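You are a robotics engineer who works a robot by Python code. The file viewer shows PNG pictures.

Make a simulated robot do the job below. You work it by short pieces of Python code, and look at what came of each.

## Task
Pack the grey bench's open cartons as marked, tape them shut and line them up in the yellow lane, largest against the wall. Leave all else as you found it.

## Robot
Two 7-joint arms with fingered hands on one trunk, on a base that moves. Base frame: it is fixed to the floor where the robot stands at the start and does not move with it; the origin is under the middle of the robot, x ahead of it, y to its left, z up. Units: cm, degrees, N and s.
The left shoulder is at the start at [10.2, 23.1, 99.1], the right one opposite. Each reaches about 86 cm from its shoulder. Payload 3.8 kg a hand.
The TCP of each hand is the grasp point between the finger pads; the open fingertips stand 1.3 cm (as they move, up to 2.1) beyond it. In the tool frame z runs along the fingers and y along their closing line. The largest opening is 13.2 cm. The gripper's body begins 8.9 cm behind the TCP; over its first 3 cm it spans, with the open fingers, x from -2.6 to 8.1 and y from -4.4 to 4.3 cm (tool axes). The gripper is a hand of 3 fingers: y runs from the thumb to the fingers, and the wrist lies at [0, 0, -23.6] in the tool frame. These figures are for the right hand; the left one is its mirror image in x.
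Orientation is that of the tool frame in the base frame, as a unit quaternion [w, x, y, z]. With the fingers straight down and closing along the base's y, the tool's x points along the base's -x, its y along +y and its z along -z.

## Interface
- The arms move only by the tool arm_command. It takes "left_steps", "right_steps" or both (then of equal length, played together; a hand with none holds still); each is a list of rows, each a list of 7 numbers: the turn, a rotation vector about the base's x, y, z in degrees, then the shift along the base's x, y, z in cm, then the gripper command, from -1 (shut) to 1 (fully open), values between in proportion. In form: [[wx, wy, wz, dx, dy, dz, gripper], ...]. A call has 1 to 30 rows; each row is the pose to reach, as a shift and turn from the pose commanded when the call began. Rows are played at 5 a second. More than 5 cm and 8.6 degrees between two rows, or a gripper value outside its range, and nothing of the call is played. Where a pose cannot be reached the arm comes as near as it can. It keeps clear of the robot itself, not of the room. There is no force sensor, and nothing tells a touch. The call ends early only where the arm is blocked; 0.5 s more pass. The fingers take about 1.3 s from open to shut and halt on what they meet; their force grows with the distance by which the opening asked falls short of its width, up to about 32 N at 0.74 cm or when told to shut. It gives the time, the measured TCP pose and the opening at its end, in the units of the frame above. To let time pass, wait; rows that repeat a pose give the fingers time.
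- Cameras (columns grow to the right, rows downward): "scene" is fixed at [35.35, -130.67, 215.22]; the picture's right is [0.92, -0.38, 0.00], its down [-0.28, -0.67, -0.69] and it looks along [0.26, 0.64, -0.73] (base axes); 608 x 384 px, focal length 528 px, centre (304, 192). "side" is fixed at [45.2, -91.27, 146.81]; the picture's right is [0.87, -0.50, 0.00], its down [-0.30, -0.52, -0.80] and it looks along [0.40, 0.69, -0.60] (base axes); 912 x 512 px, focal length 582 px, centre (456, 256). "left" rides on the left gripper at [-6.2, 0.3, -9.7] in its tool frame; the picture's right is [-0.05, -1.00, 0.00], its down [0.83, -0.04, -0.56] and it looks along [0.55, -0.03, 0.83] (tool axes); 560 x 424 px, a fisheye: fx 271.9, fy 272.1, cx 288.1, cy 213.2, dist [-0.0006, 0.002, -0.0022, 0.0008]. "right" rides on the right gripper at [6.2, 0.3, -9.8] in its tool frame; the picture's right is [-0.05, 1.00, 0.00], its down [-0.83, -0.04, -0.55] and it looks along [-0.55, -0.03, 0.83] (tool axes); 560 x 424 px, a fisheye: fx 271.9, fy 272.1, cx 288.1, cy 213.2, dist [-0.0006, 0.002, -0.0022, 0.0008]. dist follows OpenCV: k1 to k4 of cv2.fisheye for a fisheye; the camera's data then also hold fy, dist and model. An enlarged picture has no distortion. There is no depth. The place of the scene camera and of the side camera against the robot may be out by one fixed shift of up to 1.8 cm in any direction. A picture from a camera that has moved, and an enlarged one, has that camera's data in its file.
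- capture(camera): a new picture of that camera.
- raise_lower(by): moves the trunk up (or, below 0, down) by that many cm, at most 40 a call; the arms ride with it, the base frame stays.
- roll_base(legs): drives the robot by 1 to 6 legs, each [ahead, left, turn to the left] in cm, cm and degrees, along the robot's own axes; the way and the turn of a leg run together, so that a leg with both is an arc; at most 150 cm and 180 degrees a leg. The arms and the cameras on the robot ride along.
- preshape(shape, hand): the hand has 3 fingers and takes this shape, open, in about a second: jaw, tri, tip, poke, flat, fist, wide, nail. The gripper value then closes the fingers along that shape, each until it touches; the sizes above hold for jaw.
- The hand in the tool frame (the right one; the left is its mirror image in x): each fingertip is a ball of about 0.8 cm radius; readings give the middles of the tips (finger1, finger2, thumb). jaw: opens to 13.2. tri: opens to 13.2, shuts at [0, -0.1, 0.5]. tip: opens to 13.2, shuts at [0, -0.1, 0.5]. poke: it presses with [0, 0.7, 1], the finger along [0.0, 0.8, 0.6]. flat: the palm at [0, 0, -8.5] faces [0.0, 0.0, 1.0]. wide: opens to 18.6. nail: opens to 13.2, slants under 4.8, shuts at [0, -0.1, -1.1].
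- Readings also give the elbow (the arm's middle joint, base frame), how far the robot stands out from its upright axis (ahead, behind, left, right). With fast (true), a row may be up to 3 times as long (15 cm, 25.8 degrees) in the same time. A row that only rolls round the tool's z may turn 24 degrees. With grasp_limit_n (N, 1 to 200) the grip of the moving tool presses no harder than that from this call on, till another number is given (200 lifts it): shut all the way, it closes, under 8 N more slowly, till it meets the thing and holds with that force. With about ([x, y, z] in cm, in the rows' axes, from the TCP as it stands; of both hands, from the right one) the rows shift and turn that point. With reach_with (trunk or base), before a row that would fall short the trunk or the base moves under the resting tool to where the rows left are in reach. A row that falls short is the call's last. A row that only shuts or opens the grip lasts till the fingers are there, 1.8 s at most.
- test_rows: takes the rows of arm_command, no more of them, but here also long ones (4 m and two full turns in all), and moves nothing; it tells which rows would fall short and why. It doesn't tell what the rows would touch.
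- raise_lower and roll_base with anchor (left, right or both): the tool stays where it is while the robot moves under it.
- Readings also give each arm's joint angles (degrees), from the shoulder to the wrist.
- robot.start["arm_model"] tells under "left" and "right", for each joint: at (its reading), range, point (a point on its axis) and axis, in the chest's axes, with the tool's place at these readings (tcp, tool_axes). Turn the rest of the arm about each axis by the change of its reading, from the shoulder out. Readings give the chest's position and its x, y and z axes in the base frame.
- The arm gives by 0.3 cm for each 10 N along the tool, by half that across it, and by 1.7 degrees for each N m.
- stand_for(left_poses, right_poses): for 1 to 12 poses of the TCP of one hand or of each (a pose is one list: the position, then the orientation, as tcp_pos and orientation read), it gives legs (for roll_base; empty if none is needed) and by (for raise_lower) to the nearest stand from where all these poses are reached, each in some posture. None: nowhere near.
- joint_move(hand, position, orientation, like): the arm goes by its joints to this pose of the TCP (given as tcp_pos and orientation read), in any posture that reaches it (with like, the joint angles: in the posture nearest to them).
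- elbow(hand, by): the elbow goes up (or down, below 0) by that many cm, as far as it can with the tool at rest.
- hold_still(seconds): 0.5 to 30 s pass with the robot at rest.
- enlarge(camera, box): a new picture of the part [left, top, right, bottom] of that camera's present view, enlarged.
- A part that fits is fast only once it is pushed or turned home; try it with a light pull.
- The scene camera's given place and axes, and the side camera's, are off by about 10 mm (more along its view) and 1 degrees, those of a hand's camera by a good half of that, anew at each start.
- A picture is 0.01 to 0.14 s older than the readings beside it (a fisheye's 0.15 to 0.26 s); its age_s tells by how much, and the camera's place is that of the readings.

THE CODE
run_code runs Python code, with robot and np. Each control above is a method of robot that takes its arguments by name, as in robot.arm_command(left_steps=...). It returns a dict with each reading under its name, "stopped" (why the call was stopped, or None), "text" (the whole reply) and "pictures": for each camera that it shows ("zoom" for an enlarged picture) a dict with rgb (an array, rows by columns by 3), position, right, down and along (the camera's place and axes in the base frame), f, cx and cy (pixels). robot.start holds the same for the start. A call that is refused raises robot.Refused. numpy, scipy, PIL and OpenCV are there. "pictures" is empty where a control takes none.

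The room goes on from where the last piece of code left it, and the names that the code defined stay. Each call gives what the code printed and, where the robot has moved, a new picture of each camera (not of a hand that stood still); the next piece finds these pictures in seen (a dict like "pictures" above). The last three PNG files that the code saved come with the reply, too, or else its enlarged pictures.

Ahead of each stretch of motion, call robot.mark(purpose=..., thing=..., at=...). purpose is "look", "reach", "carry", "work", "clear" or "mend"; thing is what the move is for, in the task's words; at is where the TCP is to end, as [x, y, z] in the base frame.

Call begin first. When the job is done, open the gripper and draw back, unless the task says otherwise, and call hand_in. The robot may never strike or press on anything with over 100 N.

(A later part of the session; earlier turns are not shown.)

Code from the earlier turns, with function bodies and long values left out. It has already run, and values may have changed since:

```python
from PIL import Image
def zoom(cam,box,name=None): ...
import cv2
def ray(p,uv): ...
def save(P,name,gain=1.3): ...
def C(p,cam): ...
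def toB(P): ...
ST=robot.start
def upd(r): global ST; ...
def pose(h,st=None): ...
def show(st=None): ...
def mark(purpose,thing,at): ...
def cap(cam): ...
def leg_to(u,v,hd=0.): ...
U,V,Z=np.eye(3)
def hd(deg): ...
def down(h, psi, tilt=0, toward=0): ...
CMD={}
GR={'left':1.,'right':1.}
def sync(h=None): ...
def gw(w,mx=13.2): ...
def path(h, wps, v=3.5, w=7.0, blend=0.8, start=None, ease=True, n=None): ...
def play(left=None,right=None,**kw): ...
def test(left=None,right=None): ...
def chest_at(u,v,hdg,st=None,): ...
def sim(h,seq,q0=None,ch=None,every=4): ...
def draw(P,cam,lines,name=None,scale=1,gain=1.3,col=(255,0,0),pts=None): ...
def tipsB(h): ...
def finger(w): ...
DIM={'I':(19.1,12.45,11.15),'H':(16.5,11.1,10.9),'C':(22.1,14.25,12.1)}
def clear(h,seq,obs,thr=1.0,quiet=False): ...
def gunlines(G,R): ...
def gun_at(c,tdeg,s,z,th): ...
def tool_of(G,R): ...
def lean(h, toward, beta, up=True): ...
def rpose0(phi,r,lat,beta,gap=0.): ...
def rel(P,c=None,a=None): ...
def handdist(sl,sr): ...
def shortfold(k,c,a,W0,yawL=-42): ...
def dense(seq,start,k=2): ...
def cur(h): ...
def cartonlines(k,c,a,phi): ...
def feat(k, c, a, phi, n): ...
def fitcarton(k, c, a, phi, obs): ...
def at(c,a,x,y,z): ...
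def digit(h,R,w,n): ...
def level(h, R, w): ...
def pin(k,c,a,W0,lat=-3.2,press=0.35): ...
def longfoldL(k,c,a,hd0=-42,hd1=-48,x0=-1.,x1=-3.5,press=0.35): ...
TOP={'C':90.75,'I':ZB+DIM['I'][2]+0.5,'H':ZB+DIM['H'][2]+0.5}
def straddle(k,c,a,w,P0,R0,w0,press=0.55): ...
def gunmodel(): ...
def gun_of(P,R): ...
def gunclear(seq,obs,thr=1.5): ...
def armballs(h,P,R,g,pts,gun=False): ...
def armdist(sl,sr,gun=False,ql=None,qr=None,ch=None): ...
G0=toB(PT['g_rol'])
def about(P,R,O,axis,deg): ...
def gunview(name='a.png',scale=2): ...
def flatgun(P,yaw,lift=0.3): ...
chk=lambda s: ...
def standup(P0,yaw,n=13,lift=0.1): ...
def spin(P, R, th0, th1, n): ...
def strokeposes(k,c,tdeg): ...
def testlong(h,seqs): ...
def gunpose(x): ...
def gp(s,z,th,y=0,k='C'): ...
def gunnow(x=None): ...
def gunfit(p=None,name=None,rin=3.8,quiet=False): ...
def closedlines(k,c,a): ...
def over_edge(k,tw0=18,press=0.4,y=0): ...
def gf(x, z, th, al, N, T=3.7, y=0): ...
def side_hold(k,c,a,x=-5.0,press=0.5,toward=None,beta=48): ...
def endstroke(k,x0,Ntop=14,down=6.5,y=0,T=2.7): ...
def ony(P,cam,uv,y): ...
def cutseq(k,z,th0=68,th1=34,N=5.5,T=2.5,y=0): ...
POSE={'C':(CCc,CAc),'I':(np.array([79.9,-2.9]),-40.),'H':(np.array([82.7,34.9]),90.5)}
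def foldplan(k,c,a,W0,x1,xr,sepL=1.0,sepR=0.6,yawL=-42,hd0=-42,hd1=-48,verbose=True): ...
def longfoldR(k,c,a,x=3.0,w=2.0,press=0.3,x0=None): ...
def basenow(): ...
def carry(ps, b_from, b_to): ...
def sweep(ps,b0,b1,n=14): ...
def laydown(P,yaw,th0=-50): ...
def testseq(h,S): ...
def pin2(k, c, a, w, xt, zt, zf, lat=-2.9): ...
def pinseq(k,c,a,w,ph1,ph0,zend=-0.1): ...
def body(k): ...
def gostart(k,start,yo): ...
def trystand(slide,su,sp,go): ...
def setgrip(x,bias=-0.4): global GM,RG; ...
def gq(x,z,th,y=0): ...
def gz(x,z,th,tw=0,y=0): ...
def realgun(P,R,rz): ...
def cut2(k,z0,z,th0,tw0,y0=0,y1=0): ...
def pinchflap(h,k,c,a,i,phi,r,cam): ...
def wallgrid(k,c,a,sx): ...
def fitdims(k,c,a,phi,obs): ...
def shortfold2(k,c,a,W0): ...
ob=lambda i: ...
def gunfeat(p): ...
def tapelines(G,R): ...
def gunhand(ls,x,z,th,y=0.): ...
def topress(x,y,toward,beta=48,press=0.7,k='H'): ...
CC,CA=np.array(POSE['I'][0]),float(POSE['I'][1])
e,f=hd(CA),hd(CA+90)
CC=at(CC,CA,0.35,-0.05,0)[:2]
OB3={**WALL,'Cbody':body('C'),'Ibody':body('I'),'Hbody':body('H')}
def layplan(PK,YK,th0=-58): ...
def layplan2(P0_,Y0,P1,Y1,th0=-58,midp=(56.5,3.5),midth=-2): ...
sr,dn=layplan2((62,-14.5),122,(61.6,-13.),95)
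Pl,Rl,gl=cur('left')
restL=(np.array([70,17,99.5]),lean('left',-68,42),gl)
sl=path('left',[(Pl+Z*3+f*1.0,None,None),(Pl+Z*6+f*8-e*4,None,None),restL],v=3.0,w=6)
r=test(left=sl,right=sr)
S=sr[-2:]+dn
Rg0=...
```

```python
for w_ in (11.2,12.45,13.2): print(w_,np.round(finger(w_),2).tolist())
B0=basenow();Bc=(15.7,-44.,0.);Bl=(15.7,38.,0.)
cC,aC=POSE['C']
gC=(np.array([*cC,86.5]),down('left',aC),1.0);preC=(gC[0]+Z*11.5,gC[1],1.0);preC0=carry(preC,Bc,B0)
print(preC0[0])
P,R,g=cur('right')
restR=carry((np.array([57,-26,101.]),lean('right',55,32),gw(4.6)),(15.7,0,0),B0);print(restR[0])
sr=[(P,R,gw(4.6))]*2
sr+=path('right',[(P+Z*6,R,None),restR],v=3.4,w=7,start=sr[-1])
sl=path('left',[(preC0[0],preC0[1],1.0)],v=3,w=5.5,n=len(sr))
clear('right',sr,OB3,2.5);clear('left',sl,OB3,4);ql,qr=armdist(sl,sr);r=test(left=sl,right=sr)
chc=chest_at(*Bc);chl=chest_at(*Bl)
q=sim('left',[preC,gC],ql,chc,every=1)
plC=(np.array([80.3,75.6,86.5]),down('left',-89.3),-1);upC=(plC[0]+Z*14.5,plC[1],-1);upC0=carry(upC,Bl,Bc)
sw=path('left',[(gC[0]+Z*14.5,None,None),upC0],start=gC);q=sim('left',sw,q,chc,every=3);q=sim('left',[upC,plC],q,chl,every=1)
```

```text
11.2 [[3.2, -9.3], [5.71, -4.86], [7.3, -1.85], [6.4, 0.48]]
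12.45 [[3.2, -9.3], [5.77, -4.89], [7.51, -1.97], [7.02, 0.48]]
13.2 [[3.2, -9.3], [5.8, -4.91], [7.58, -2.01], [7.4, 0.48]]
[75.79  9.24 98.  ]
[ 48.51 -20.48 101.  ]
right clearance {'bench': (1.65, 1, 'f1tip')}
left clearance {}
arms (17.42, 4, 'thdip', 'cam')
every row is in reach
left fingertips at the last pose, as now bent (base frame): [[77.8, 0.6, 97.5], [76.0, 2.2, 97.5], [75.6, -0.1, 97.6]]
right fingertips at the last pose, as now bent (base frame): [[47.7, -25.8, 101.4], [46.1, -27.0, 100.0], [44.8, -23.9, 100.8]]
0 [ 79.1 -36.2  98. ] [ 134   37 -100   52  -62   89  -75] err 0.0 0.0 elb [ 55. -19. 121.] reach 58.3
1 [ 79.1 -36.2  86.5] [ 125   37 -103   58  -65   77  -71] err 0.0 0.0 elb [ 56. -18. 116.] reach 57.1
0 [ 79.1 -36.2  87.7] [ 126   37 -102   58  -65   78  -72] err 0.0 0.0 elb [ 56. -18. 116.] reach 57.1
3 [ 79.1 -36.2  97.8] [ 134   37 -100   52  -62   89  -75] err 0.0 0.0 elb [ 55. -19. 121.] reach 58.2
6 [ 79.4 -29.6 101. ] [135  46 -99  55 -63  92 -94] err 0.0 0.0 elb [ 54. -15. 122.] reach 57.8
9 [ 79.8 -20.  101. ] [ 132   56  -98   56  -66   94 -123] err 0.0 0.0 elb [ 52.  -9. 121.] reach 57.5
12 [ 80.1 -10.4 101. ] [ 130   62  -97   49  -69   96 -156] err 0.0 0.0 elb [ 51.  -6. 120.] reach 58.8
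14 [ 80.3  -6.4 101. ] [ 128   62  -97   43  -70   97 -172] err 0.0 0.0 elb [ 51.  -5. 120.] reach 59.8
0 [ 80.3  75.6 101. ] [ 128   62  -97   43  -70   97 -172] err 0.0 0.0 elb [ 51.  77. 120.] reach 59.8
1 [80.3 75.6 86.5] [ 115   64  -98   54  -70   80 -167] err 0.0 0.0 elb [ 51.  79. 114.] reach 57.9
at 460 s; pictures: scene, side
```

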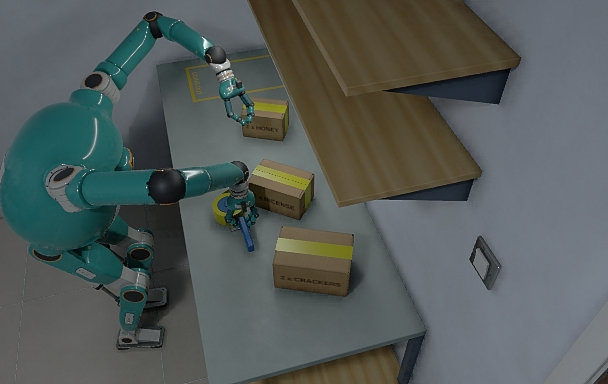

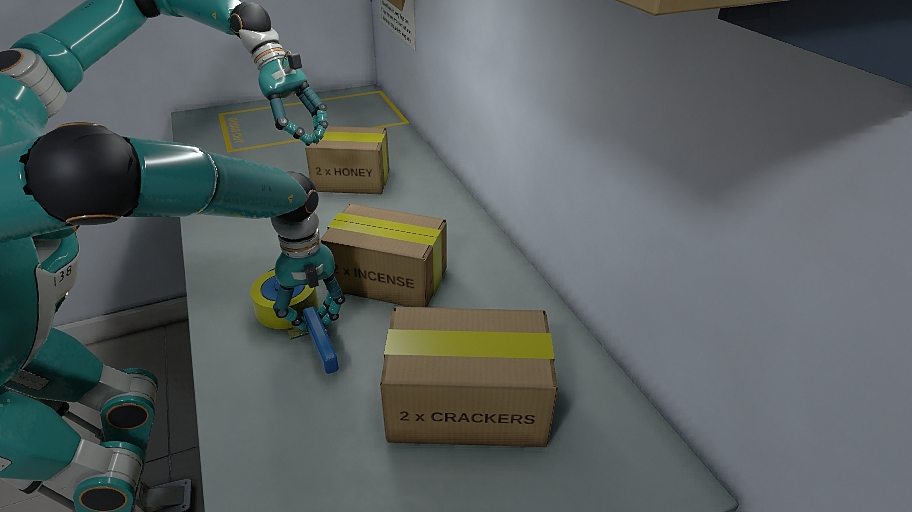

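```python
mark('clear','tape gun',restR[0]);ok=play(left=sl,right=sr)
if ok:
    mark('reach','crackers carton',gC[0])
    upd(robot.preshape(shape='wide',hand='left'));print(ST['left_width'],ST['left_fingertips'])
    upd(robot.roll_base(legs=[leg_to(*Bc)]));sync();GR['left']=1.0;show()
    CC,CA=np.array(cC),float(aC);e,f=hd(CA),hd(CA+90);L,W,H=DIM['C'];zr=TOP['C']
    Lp=cap('left');draw(Lp,'left',closedlines('C',CC,CA),'a.png',2);Rp=cap('right');draw(Rp,'right',closedlines('C',CC,CA),'b.png',2)
    zs=zoom('side',[230,190,600,460]);draw(zs,'side',closedlines('C',CC,CA)+gunlines(np.array(G0),Rg0),'c.png',1.3)
```

```text
left err [-0.27 -0.11 -0.1 ] 0.3 w 12.99
right err [ 0.07 -0.15  0.15] 0.4 w 4.7
18.61 [[-1.17, 10.18, -1.26], [1.13, 10.17, -1.2], [-0.03, -10.22, -1.49]]
left P [ 78.91 -35.85  98.03] x [-0.91  0.41  0.  ] z [-0. -0. -1.] w 18.61 q [134.6, 37.6, -100.0, 53.0, -61.4, 88.9, -74.3] elb [ 54.45 -18.67 120.96]
right P [ 57.33 -69.64 101.2 ] x [0.48 0.7  0.53] z [ 0.3   0.43 -0.85] w 4.7 q [154.8, 116.3, -111.6, 131.5, 115.1, -65.3, 78.7] elb [ 27.52 -98.92 116.98]
base [ 15.95 -44.32] 0.55 chest [ 19.78 -44.02 108.24] [0.8958, -0.0916, -0.4349] trunk [-38.4, 9.7] t 470.1 out [71.7, 28.0, 32.9, 62.0]
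at 470 s; pictures: scene, right, left, side, a.png, b.png, c.png
```

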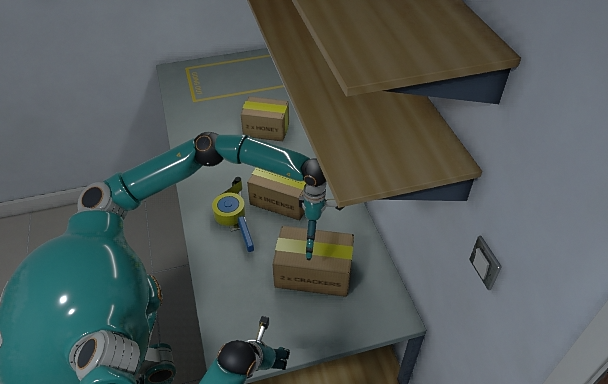

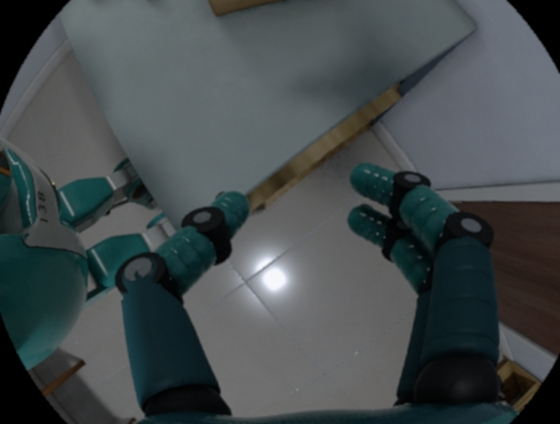

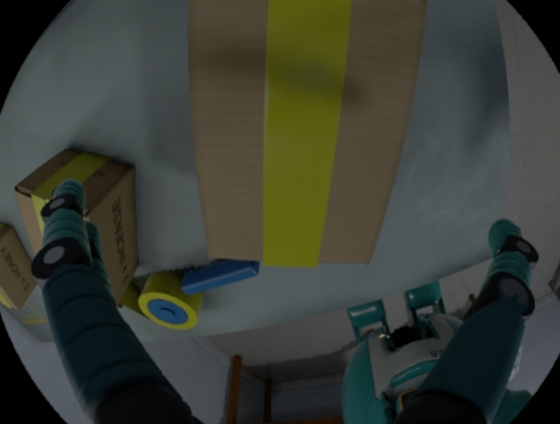

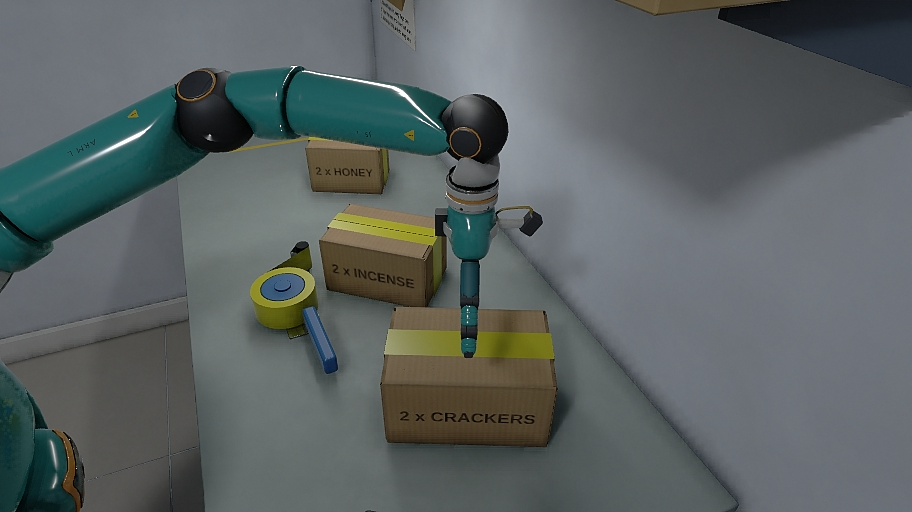

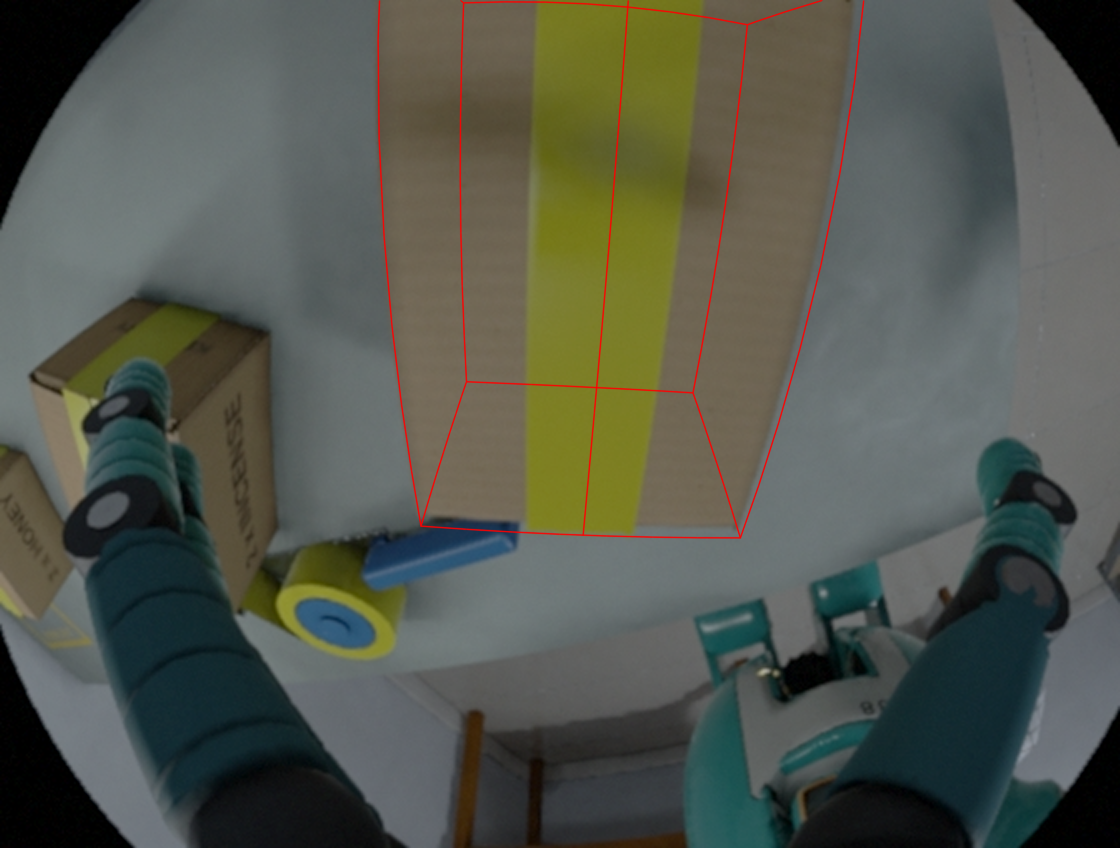

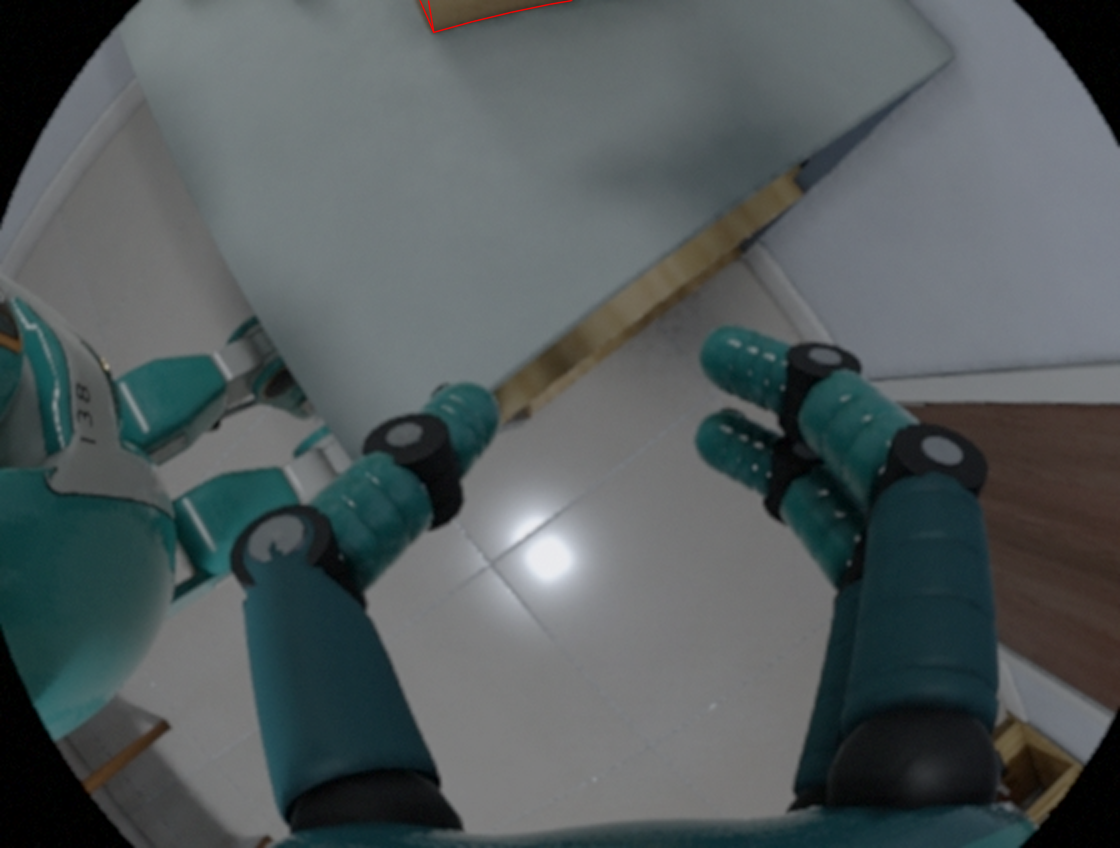

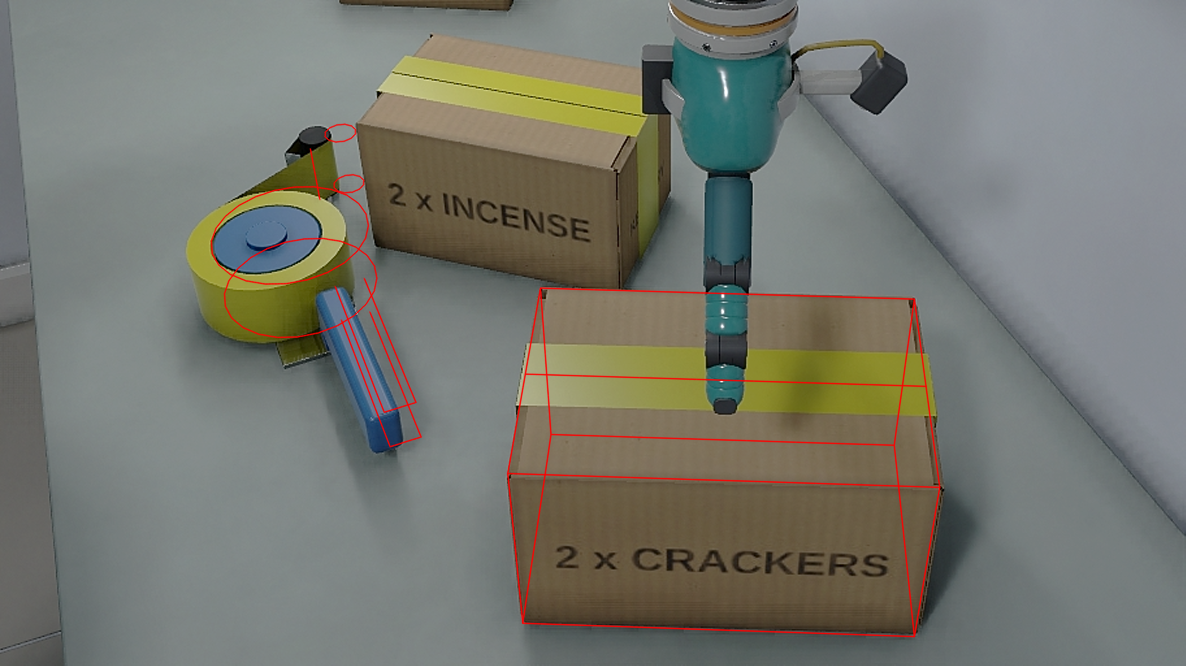

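```python
gC=(np.array([79.15,-36.1,87.9]),down('left',-24.6),1.0)
S=path('left',[gC],v=2.5)
mark('reach','crackers carton',gC[0]);ok=play(left=S+[(gC[0],gC[1],-1)]*2,grasp_limit_n=200)
print(ST['left_width'],ST['left_fingertips'],[np.round(rel(x),1) for x in tipsB('left')])
Lp=cap('left');draw(Lp,'left',closedlines('C',CC,CA),'a.png',2);zc=zoom('scene',[260,190,370,300]);save(zc,'b.png',1.5)
```

```text
left err [ 0.01 -0.06  0.09] 0.4 w 15.75
15.75 [[-1.17, 8.64, -0.21], [1.19, 8.64, -0.19], [0.02, -8.74, -0.45]] [array([ 1.2,  8.7, 88.2]), array([-1.1,  8.8, 88.1]), array([-0. , -8.6, 88.5])]
at 473 s; pictures: scene, left, side, a.png, b.png
```

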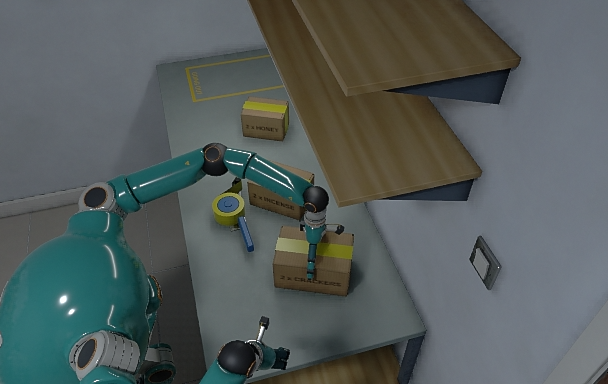

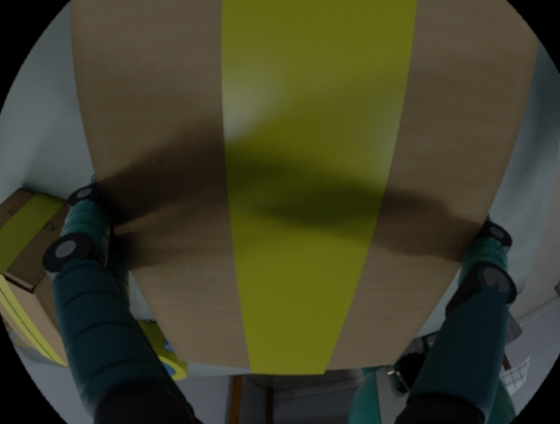

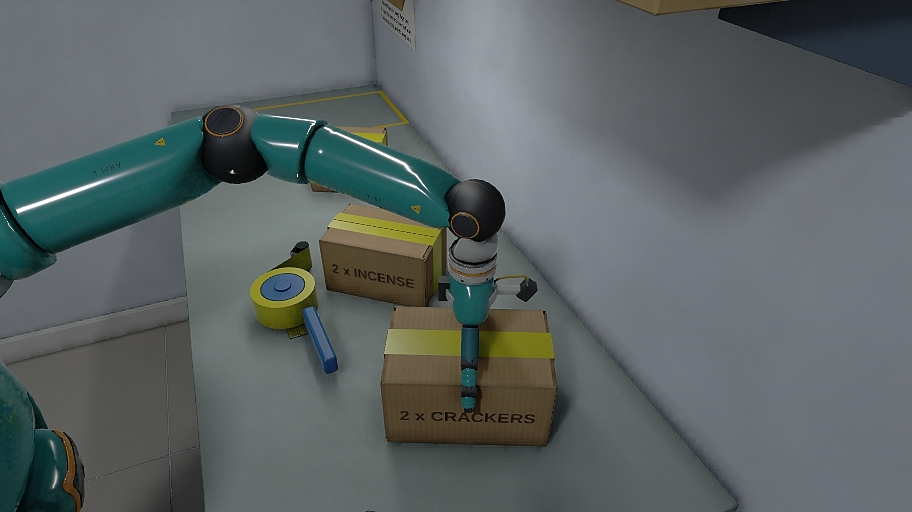

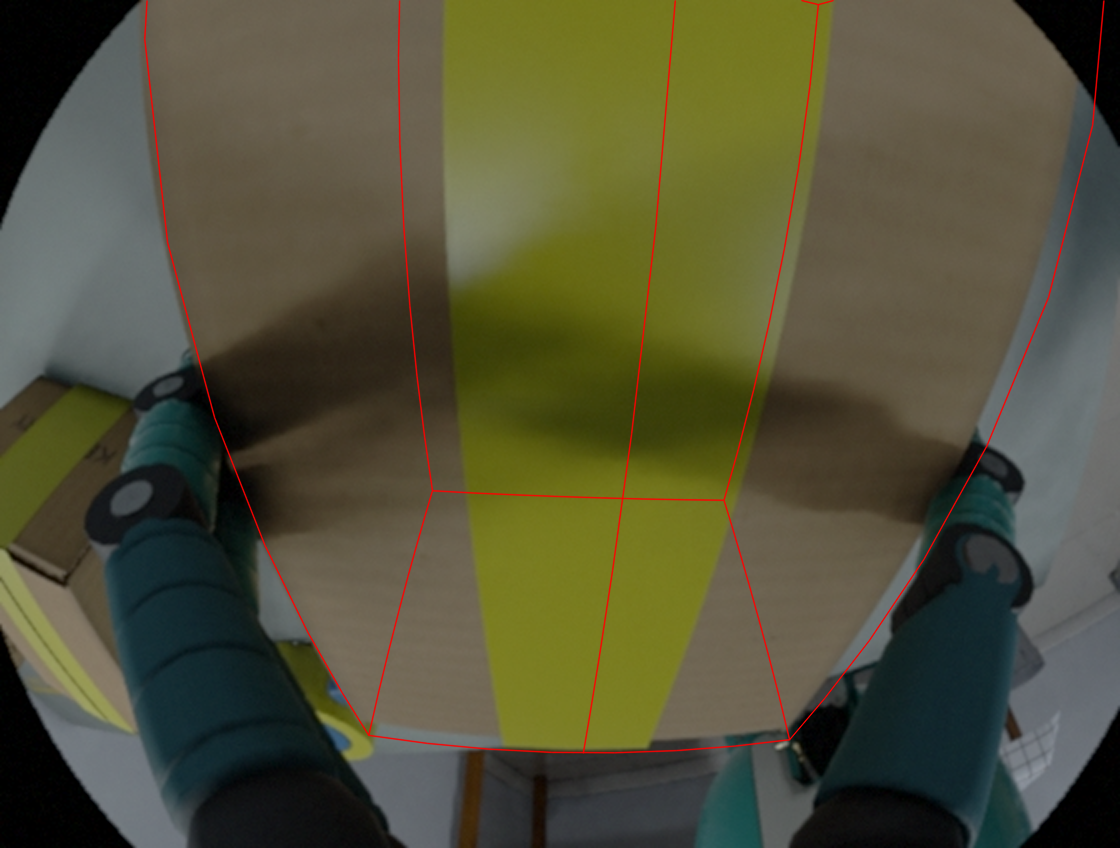

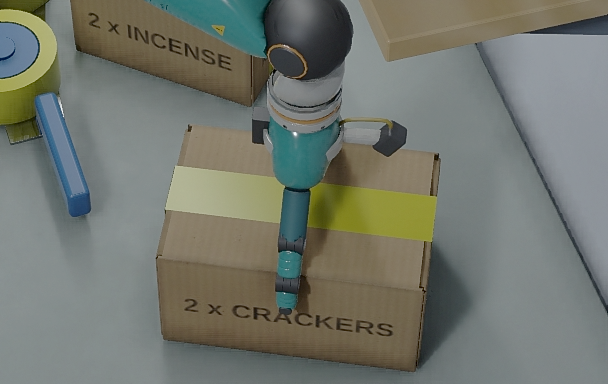

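```python
def toolpt(p,h,uv,x):
    c=C(p,h);P,R=pose(h);o,d=ray(c,uv);o2=R.T@(toB(o)-P);d2=R.T@(toB(o+d)-toB(o));return o2+d2*(x-o2[0])/d2[0]
for nme,uv,x in (('f dip',(84,192.5),-2.1),('f pip',(66,248.5),-2.25),('t dip',(496.5,233.5),-0.95),('t pip',(495,282),-1.1)): print(nme,np.round(toolpt(Lp,'left',uv,x),2))
print(ST['text'][:700])
z1=zoom('left',[20,150,160,330]);save(z1,'a.png',1.9);z2=zoom('left',[430,180,560,340]);save(z2,'b.png',1.9)
```

```text
f dip [-2.1   7.96 -2.72]
f pip [-2.25  6.36 -5.69]
t dip [-0.95 -7.96 -2.59]
t pip [-1.1  -5.76 -5.28]
clock: 473.3
left_tcp_pos: [74.68, -44.69, 87.99]
left_orientation: [-0.002, 0.269, 0.963, -0.002]
left_width: 15.75
left_shape: wide
left_fingertips: [[-1.17, 8.64, -0.21], [1.19, 8.64, -0.19], [0.02, -8.74, -0.45]]
left_joint angles: [126.2, 36.8, -101.0, 57.6, -65.5, 79.1, -72.1]
left_elbow: [53.22, -23.94, 116.32]
right_tcp_pos: [49.25, -75.59, 101.19]
right_orientation: [-0.112, 0.875, 0.4, 0.25]
right_width: 4.7
right_shape: jaw
right_fingertips: [[1.15, 3.13, 0.52], [-1.15, 3.1, 0.52], [0.02, -3.16, 0.35]]
right_joint angles: [154.8, 116.3, -111.6, 131.5, 115.1, -65.3, 78.7]
right_elbow: [16.41, -101.36, 116.98]
left joints allow a turn about the tool's z of: [100.0, -260.0]
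trunk tra
at 473 s; pictures: a.png, b.png
```

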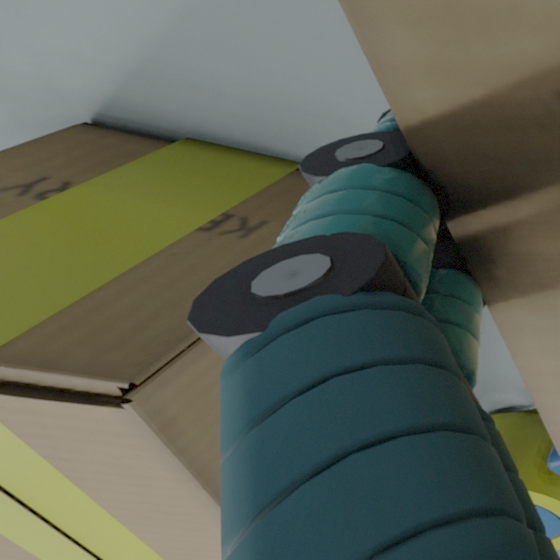

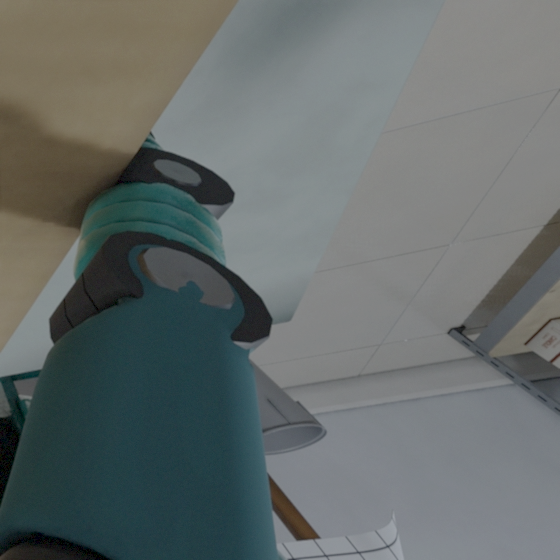

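```python
S=path('left',[(gC[0]+Z*2.5,gC[1],-1)],v=0.9)
mark('carry','crackers carton',plC[0]);ok=play(left=S)
print(ST['left_width'],ST['left_fingertips'])
zs=zoom('side',[360,270,600,460]);draw(zs,'side',[[np.array(p)+Z*2.5 for p in l] for l in closedlines('C',CC,CA)],'c.png',1.3)
save(cap('left'),'a.png',1.6)
```

```text
left err [ 0.07  0.01 -0.04] 0.2 w 14.81
14.81 [[-1.22, 8.01, 0.2], [1.19, 7.92, 0.21], [-0.04, -8.06, 0.05]]
at 475 s; pictures: scene, left, side, c.png, a.png
```

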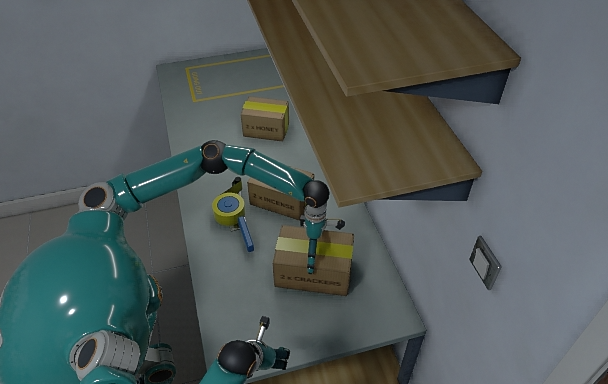

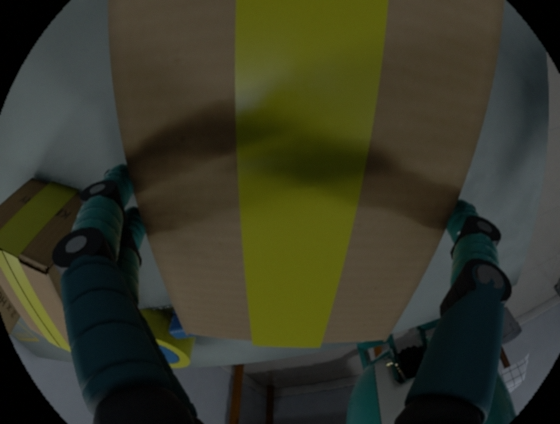

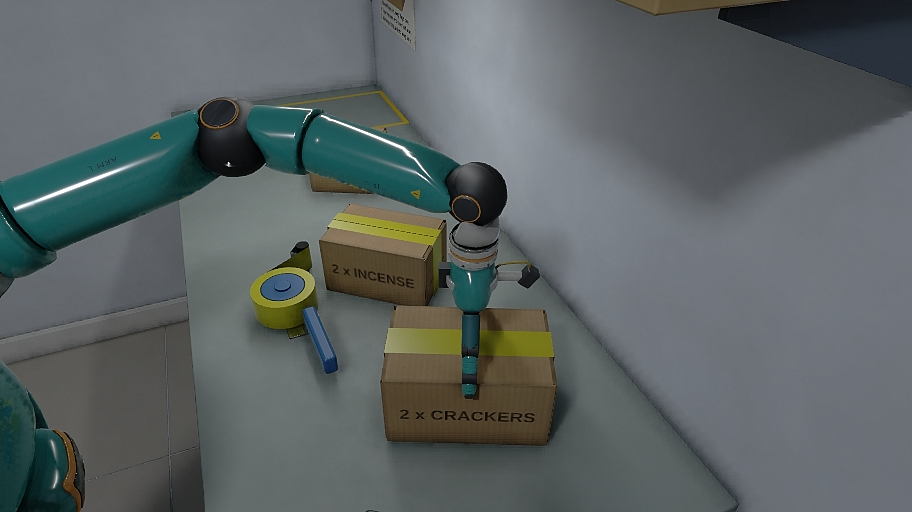

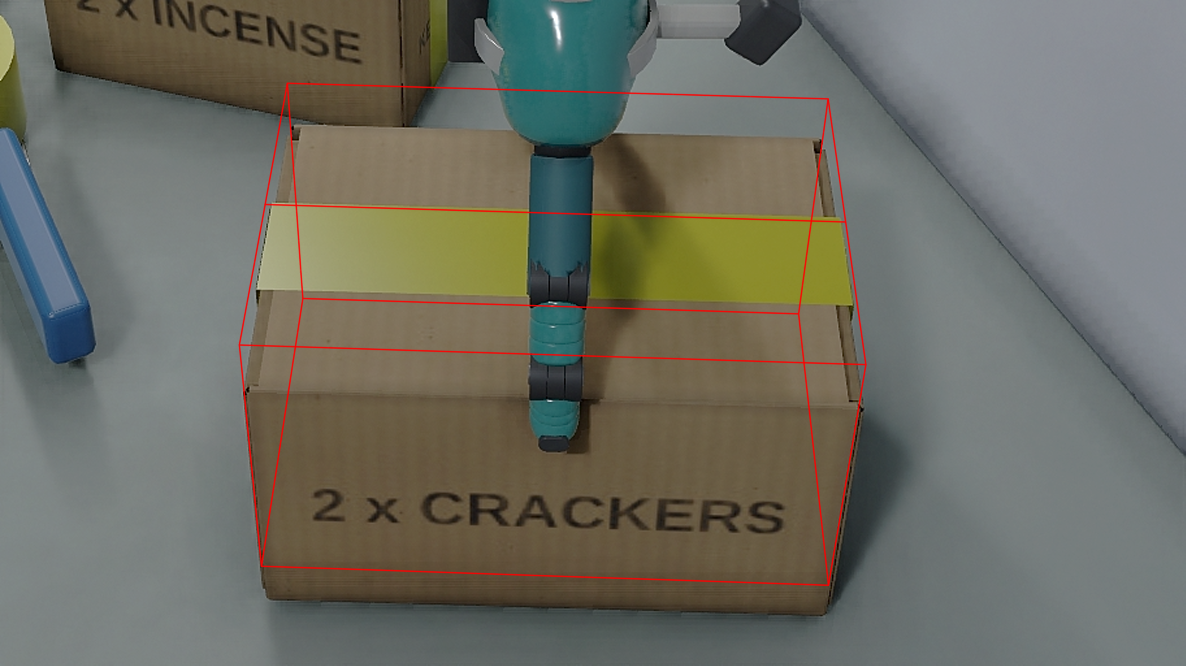

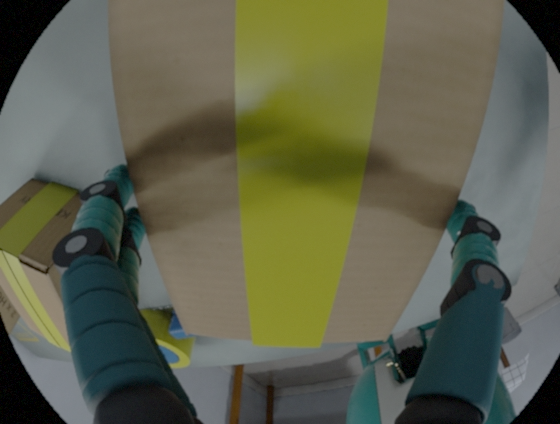

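```python
Lref=cap('left');Zref=zoom('left',[130,280,430,424]);w_ref=ST['left_width'];tips_ref=ST['left_fingertips']
P0=CMD['left'][0]
S=path('left',[(P0+Z*0.7,down('left',-32),-1),(P0+Z*0.7+[0.3,0,0],down('left',-89.3),-1)],v=1,w=5)
if testseq('left',S):
    mark('carry','crackers carton',plC[0]);ok=play(left=S)
    print(ST['left_width'],ST['left_fingertips'],ST['left_joint angles'])
    Lp=cap('left');Z2=zoom('left',[130,280,430,424])
    Image.fromarray(np.clip(((np.dstack([Lref['rgb'][...,0],Lp['rgb'][...,1],Lp['rgb'][...,2]])/255.)**(1/1.6))*255,0,255).astype(np.uint8)).resize((1120,848)).save('a.png')
    CA=-89.3;CC=CMD['left'][0][:2].copy();e,f=hd(CA),hd(CA+90)
    zs=zoom('side',[360,270,600,480]);draw(zs,'side',[[np.array(p)+Z*0.95 for p in l] for l in closedlines('C',CC,CA)+wallgrid('C',CC,CA,1)],'c.png',1.3)
```

```text
every row is in reach
left err [ 0.19 -0.03  0.03] 0.2 w 13.68
13.68 [[-1.14, 7.81, 0.33], [1.21, 7.74, 0.35], [0.07, -8.09, 0.12]] [125.9, 37.0, -94.3, 55.4, -69.8, 84.8, -136.9]
at 478 s; pictures: scene, left, side, a.png, c.png
```

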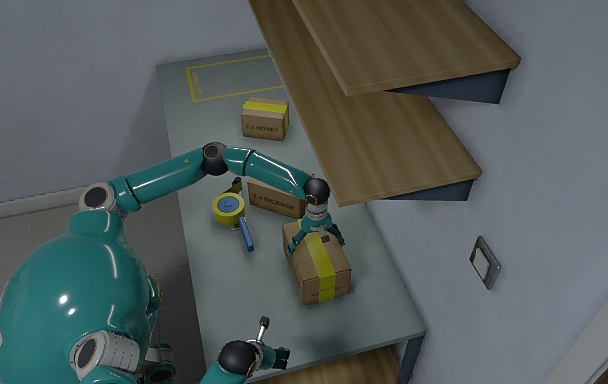

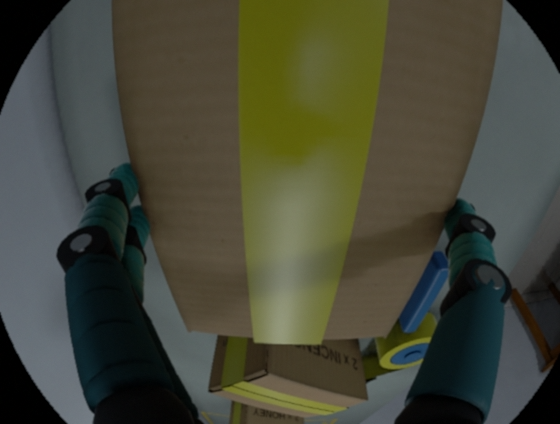

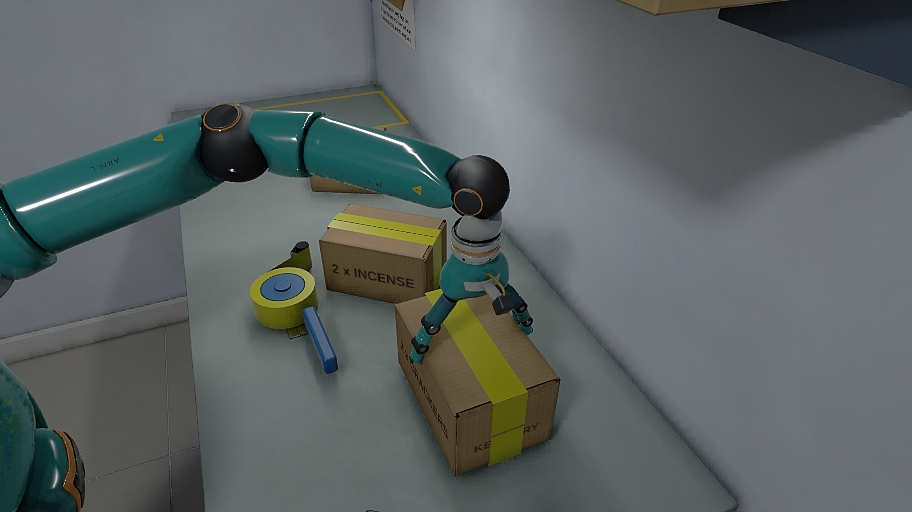

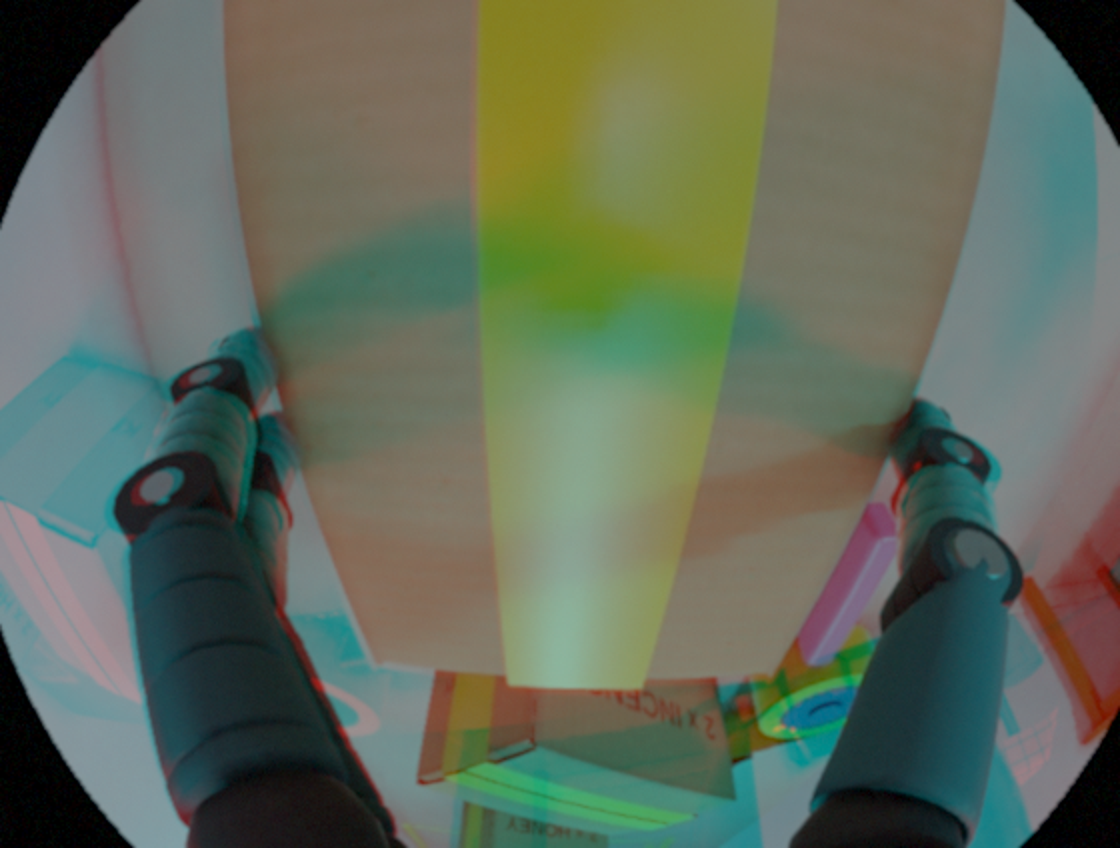

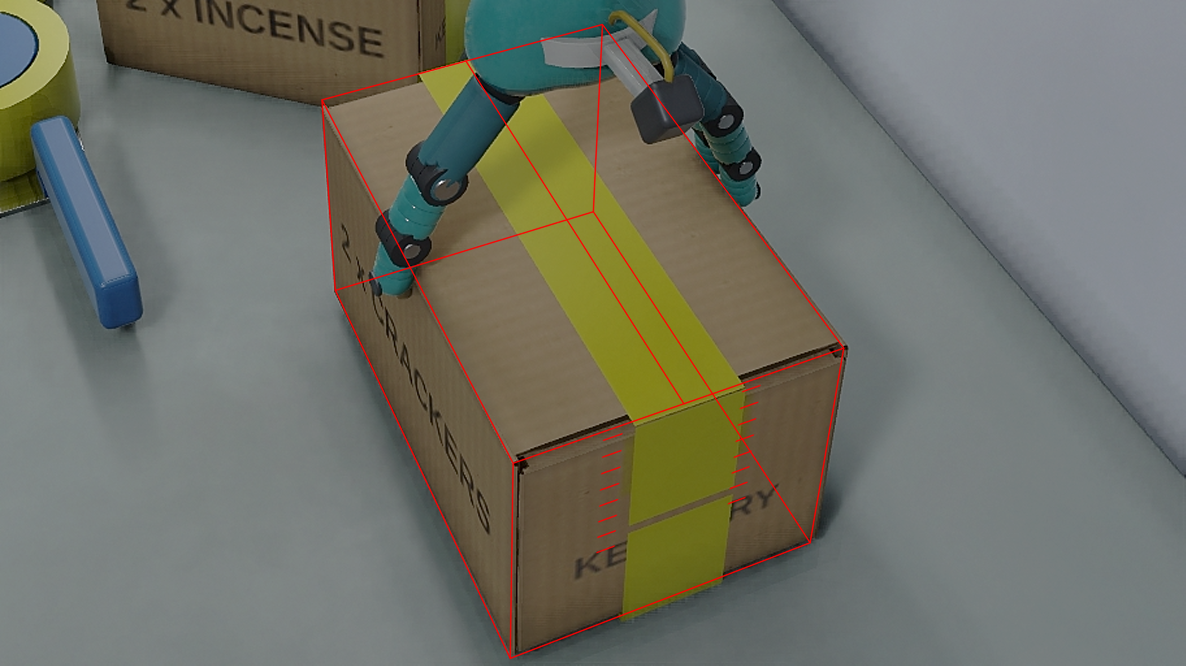

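```python
Z1=zoom('left',[150,280,430,400]);s1_=zoom('side',[395,325,455,385]);print(ST['left_width'],ST['left_fingertips'])
upd(robot.hold_still(seconds=2));print(ST['left_width'],ST['left_fingertips'],pose('left')[0])
Z2=zoom('left',[150,280,430,400]);s2_=zoom('side',[395,325,455,385])
def gray(p): return cv2.GaussianBlur(cv2.cvtColor(p['rgb'],cv2.COLOR_RGB2GRAY).astype(np.float32),(5,5),0)
wm=np.eye(2,3,dtype=np.float32)
_,wm=cv2.findTransformECC(gray(Z1),gray(Z2),wm,cv2.MOTION_TRANSLATION);print('shift px',wm[:,2],Z1['f'])
tb=tipsB('left');print([np.round(x,2) for x in tb])
draw(s2_,'side',[[tb[2]-Z*0.8,tb[2]+Z*0.8]],'a.png',1.3,pts=np.array([tb[2],tb[2]+hd(0)*0.8]))
save(zoom('side',[500,300,570,400]),'b.png')
```

```text
13.68 [[-1.14, 7.81, 0.33], [1.21, 7.74, 0.35], [0.07, -8.09, 0.12]]
13.68 [[-1.14, 7.81, 0.33], [1.21, 7.74, 0.35], [0.07, -8.09, 0.12]] [ 79.63 -36.14  91.15]
shift px [ 1.32 -0.28] 403.2
[array([ 87.45, -37.18,  90.84]), array([ 87.35, -34.83,  90.82]), array([ 71.54, -36.16,  91.01])]
at 480 s; pictures: scene, side, a.png, b.png
```

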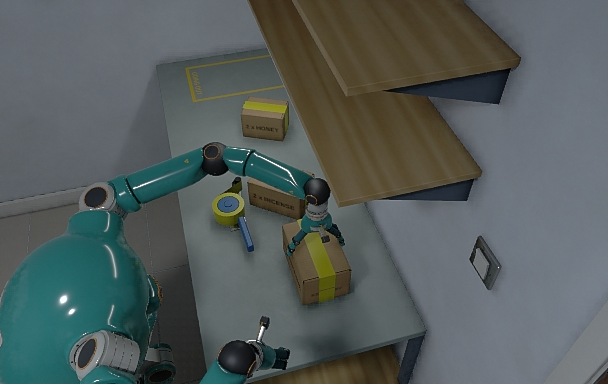

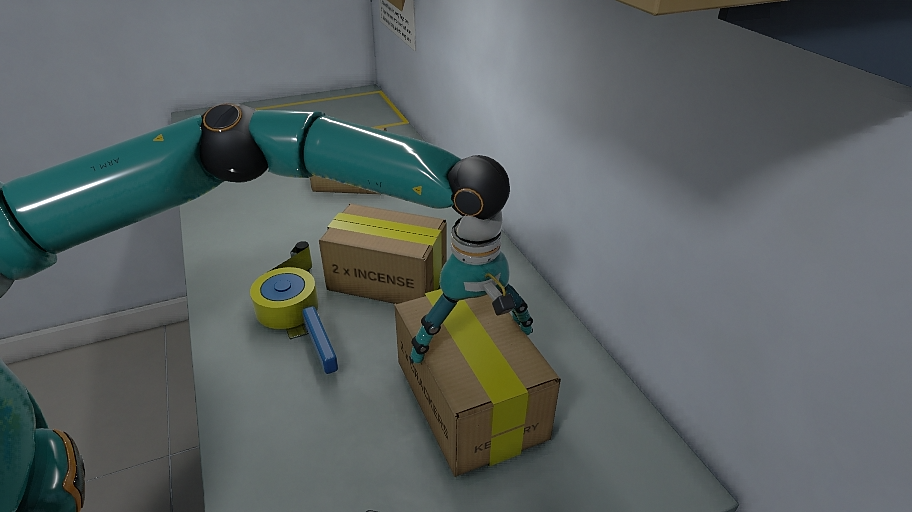

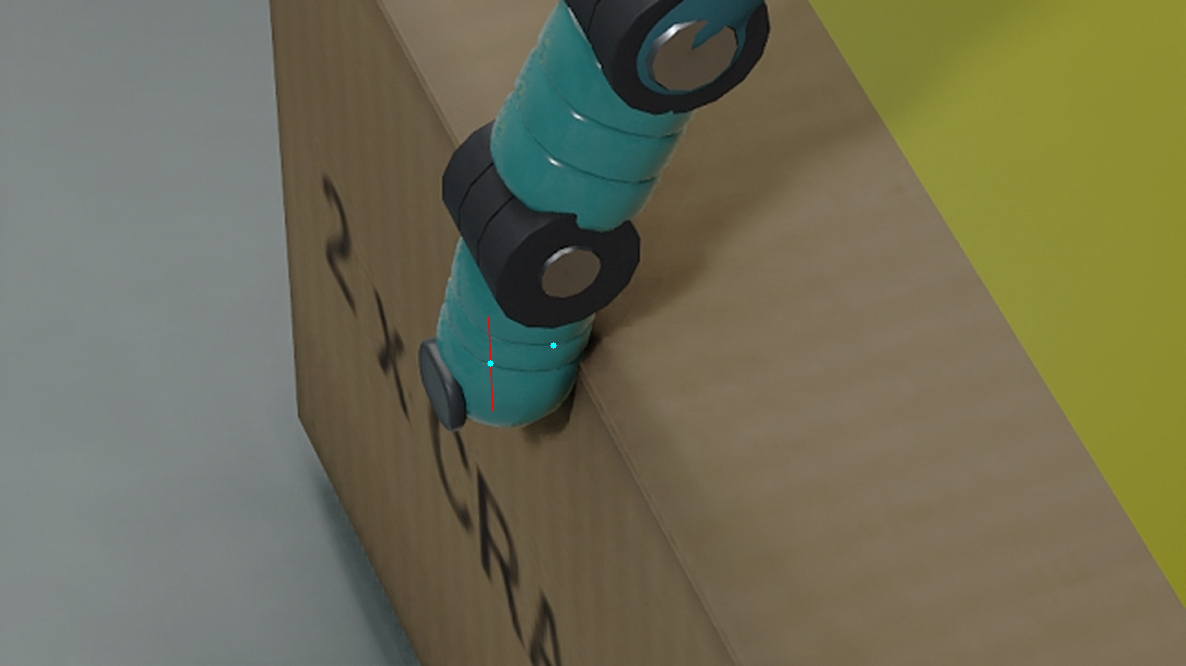

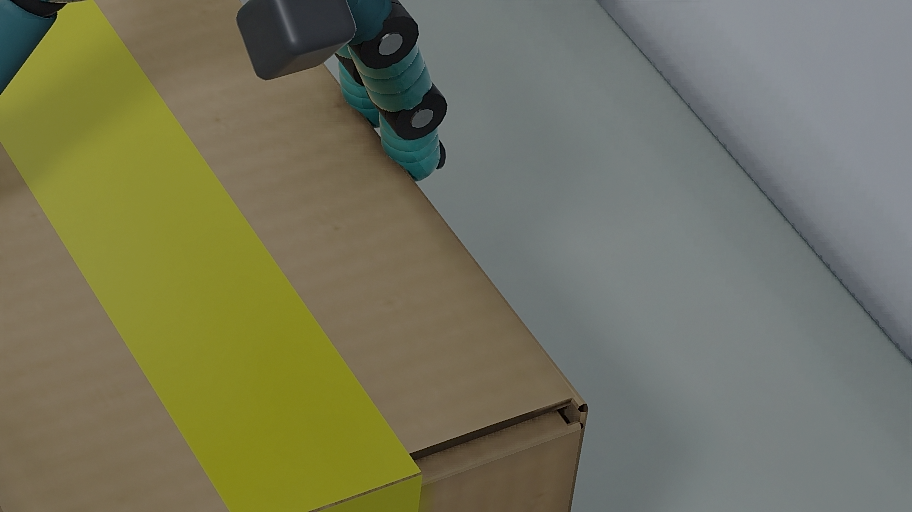

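```python
B0=basenow();Bl=(15.7,42.,0.)
ZH=91.15-0.8   # TCP height with the carton on the bench
plC=(np.array([80.3,75.6,ZH]),down('left',-89.3),-1);upC=(plC[0]+Z*13.6,plC[1],-1);upC0=carry(upC,Bl,B0)
P0=CMD['left'][0]
S=path('left',[(np.array([P0[0],P0[1]+1.5,ZH+13.6]),None,None),upC0],v=2.6,blend=1.0)
print(upC0[0],[np.round(s_[0],1).tolist() for s_ in S[3:9]])
if testseq('left',S+[carry(plC,Bl,B0)]):
    mark('carry','crackers carton',plC[0]);ok=play(left=S);show();print(ST['left_fingertips'])
    Z3=zoom('left',[150,280,430,400]);save(Z2,'a.png',1.5);save(Z3,'b.png',1.5)
```

```text
[ 80.23 -10.12 103.95] [[79.4, -35.1, 99.4], [79.5, -34.8, 101.9], [79.5, -33.6, 103.5], [79.6, -31.4, 104.0], [79.6, -28.8, 104.0], [79.7, -26.2, 104.0]]
    every row is in reach
left err [ 0.05 -0.16  0.01] 0.3 w 13.67
left P [ 80.28 -10.28 103.96] x [-0.02  1.    0.  ] z [ 0.  0. -1.] w 13.67 q [130.6, 59.2, -92.7, 43.9, -72.1, 101.1, -166.7] elb [ 51.28  -7.06 120.91]
right P [ 57.36 -69.66 101.18] x [0.48 0.7  0.53] z [ 0.3   0.43 -0.85] w 4.7 q [154.6, 116.3, -111.7, 131.5, 115.0, -65.1, 78.6] elb [ 27.51 -98.63 116.81]
base [ 15.95 -44.34] 0.55 chest [ 19.79 -44.07 108.44] [0.8964, -0.0916, -0.4336] trunk [-38.4, 9.7] t 483.8 out [73.4, 28.0, 43.7, 62.0]
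[[-1.14, 7.81, 0.33], [1.17, 7.66, 0.29], [0.07, -8.09, 0.12]]
at 484 s; pictures: scene, left, side, a.png, b.png
```

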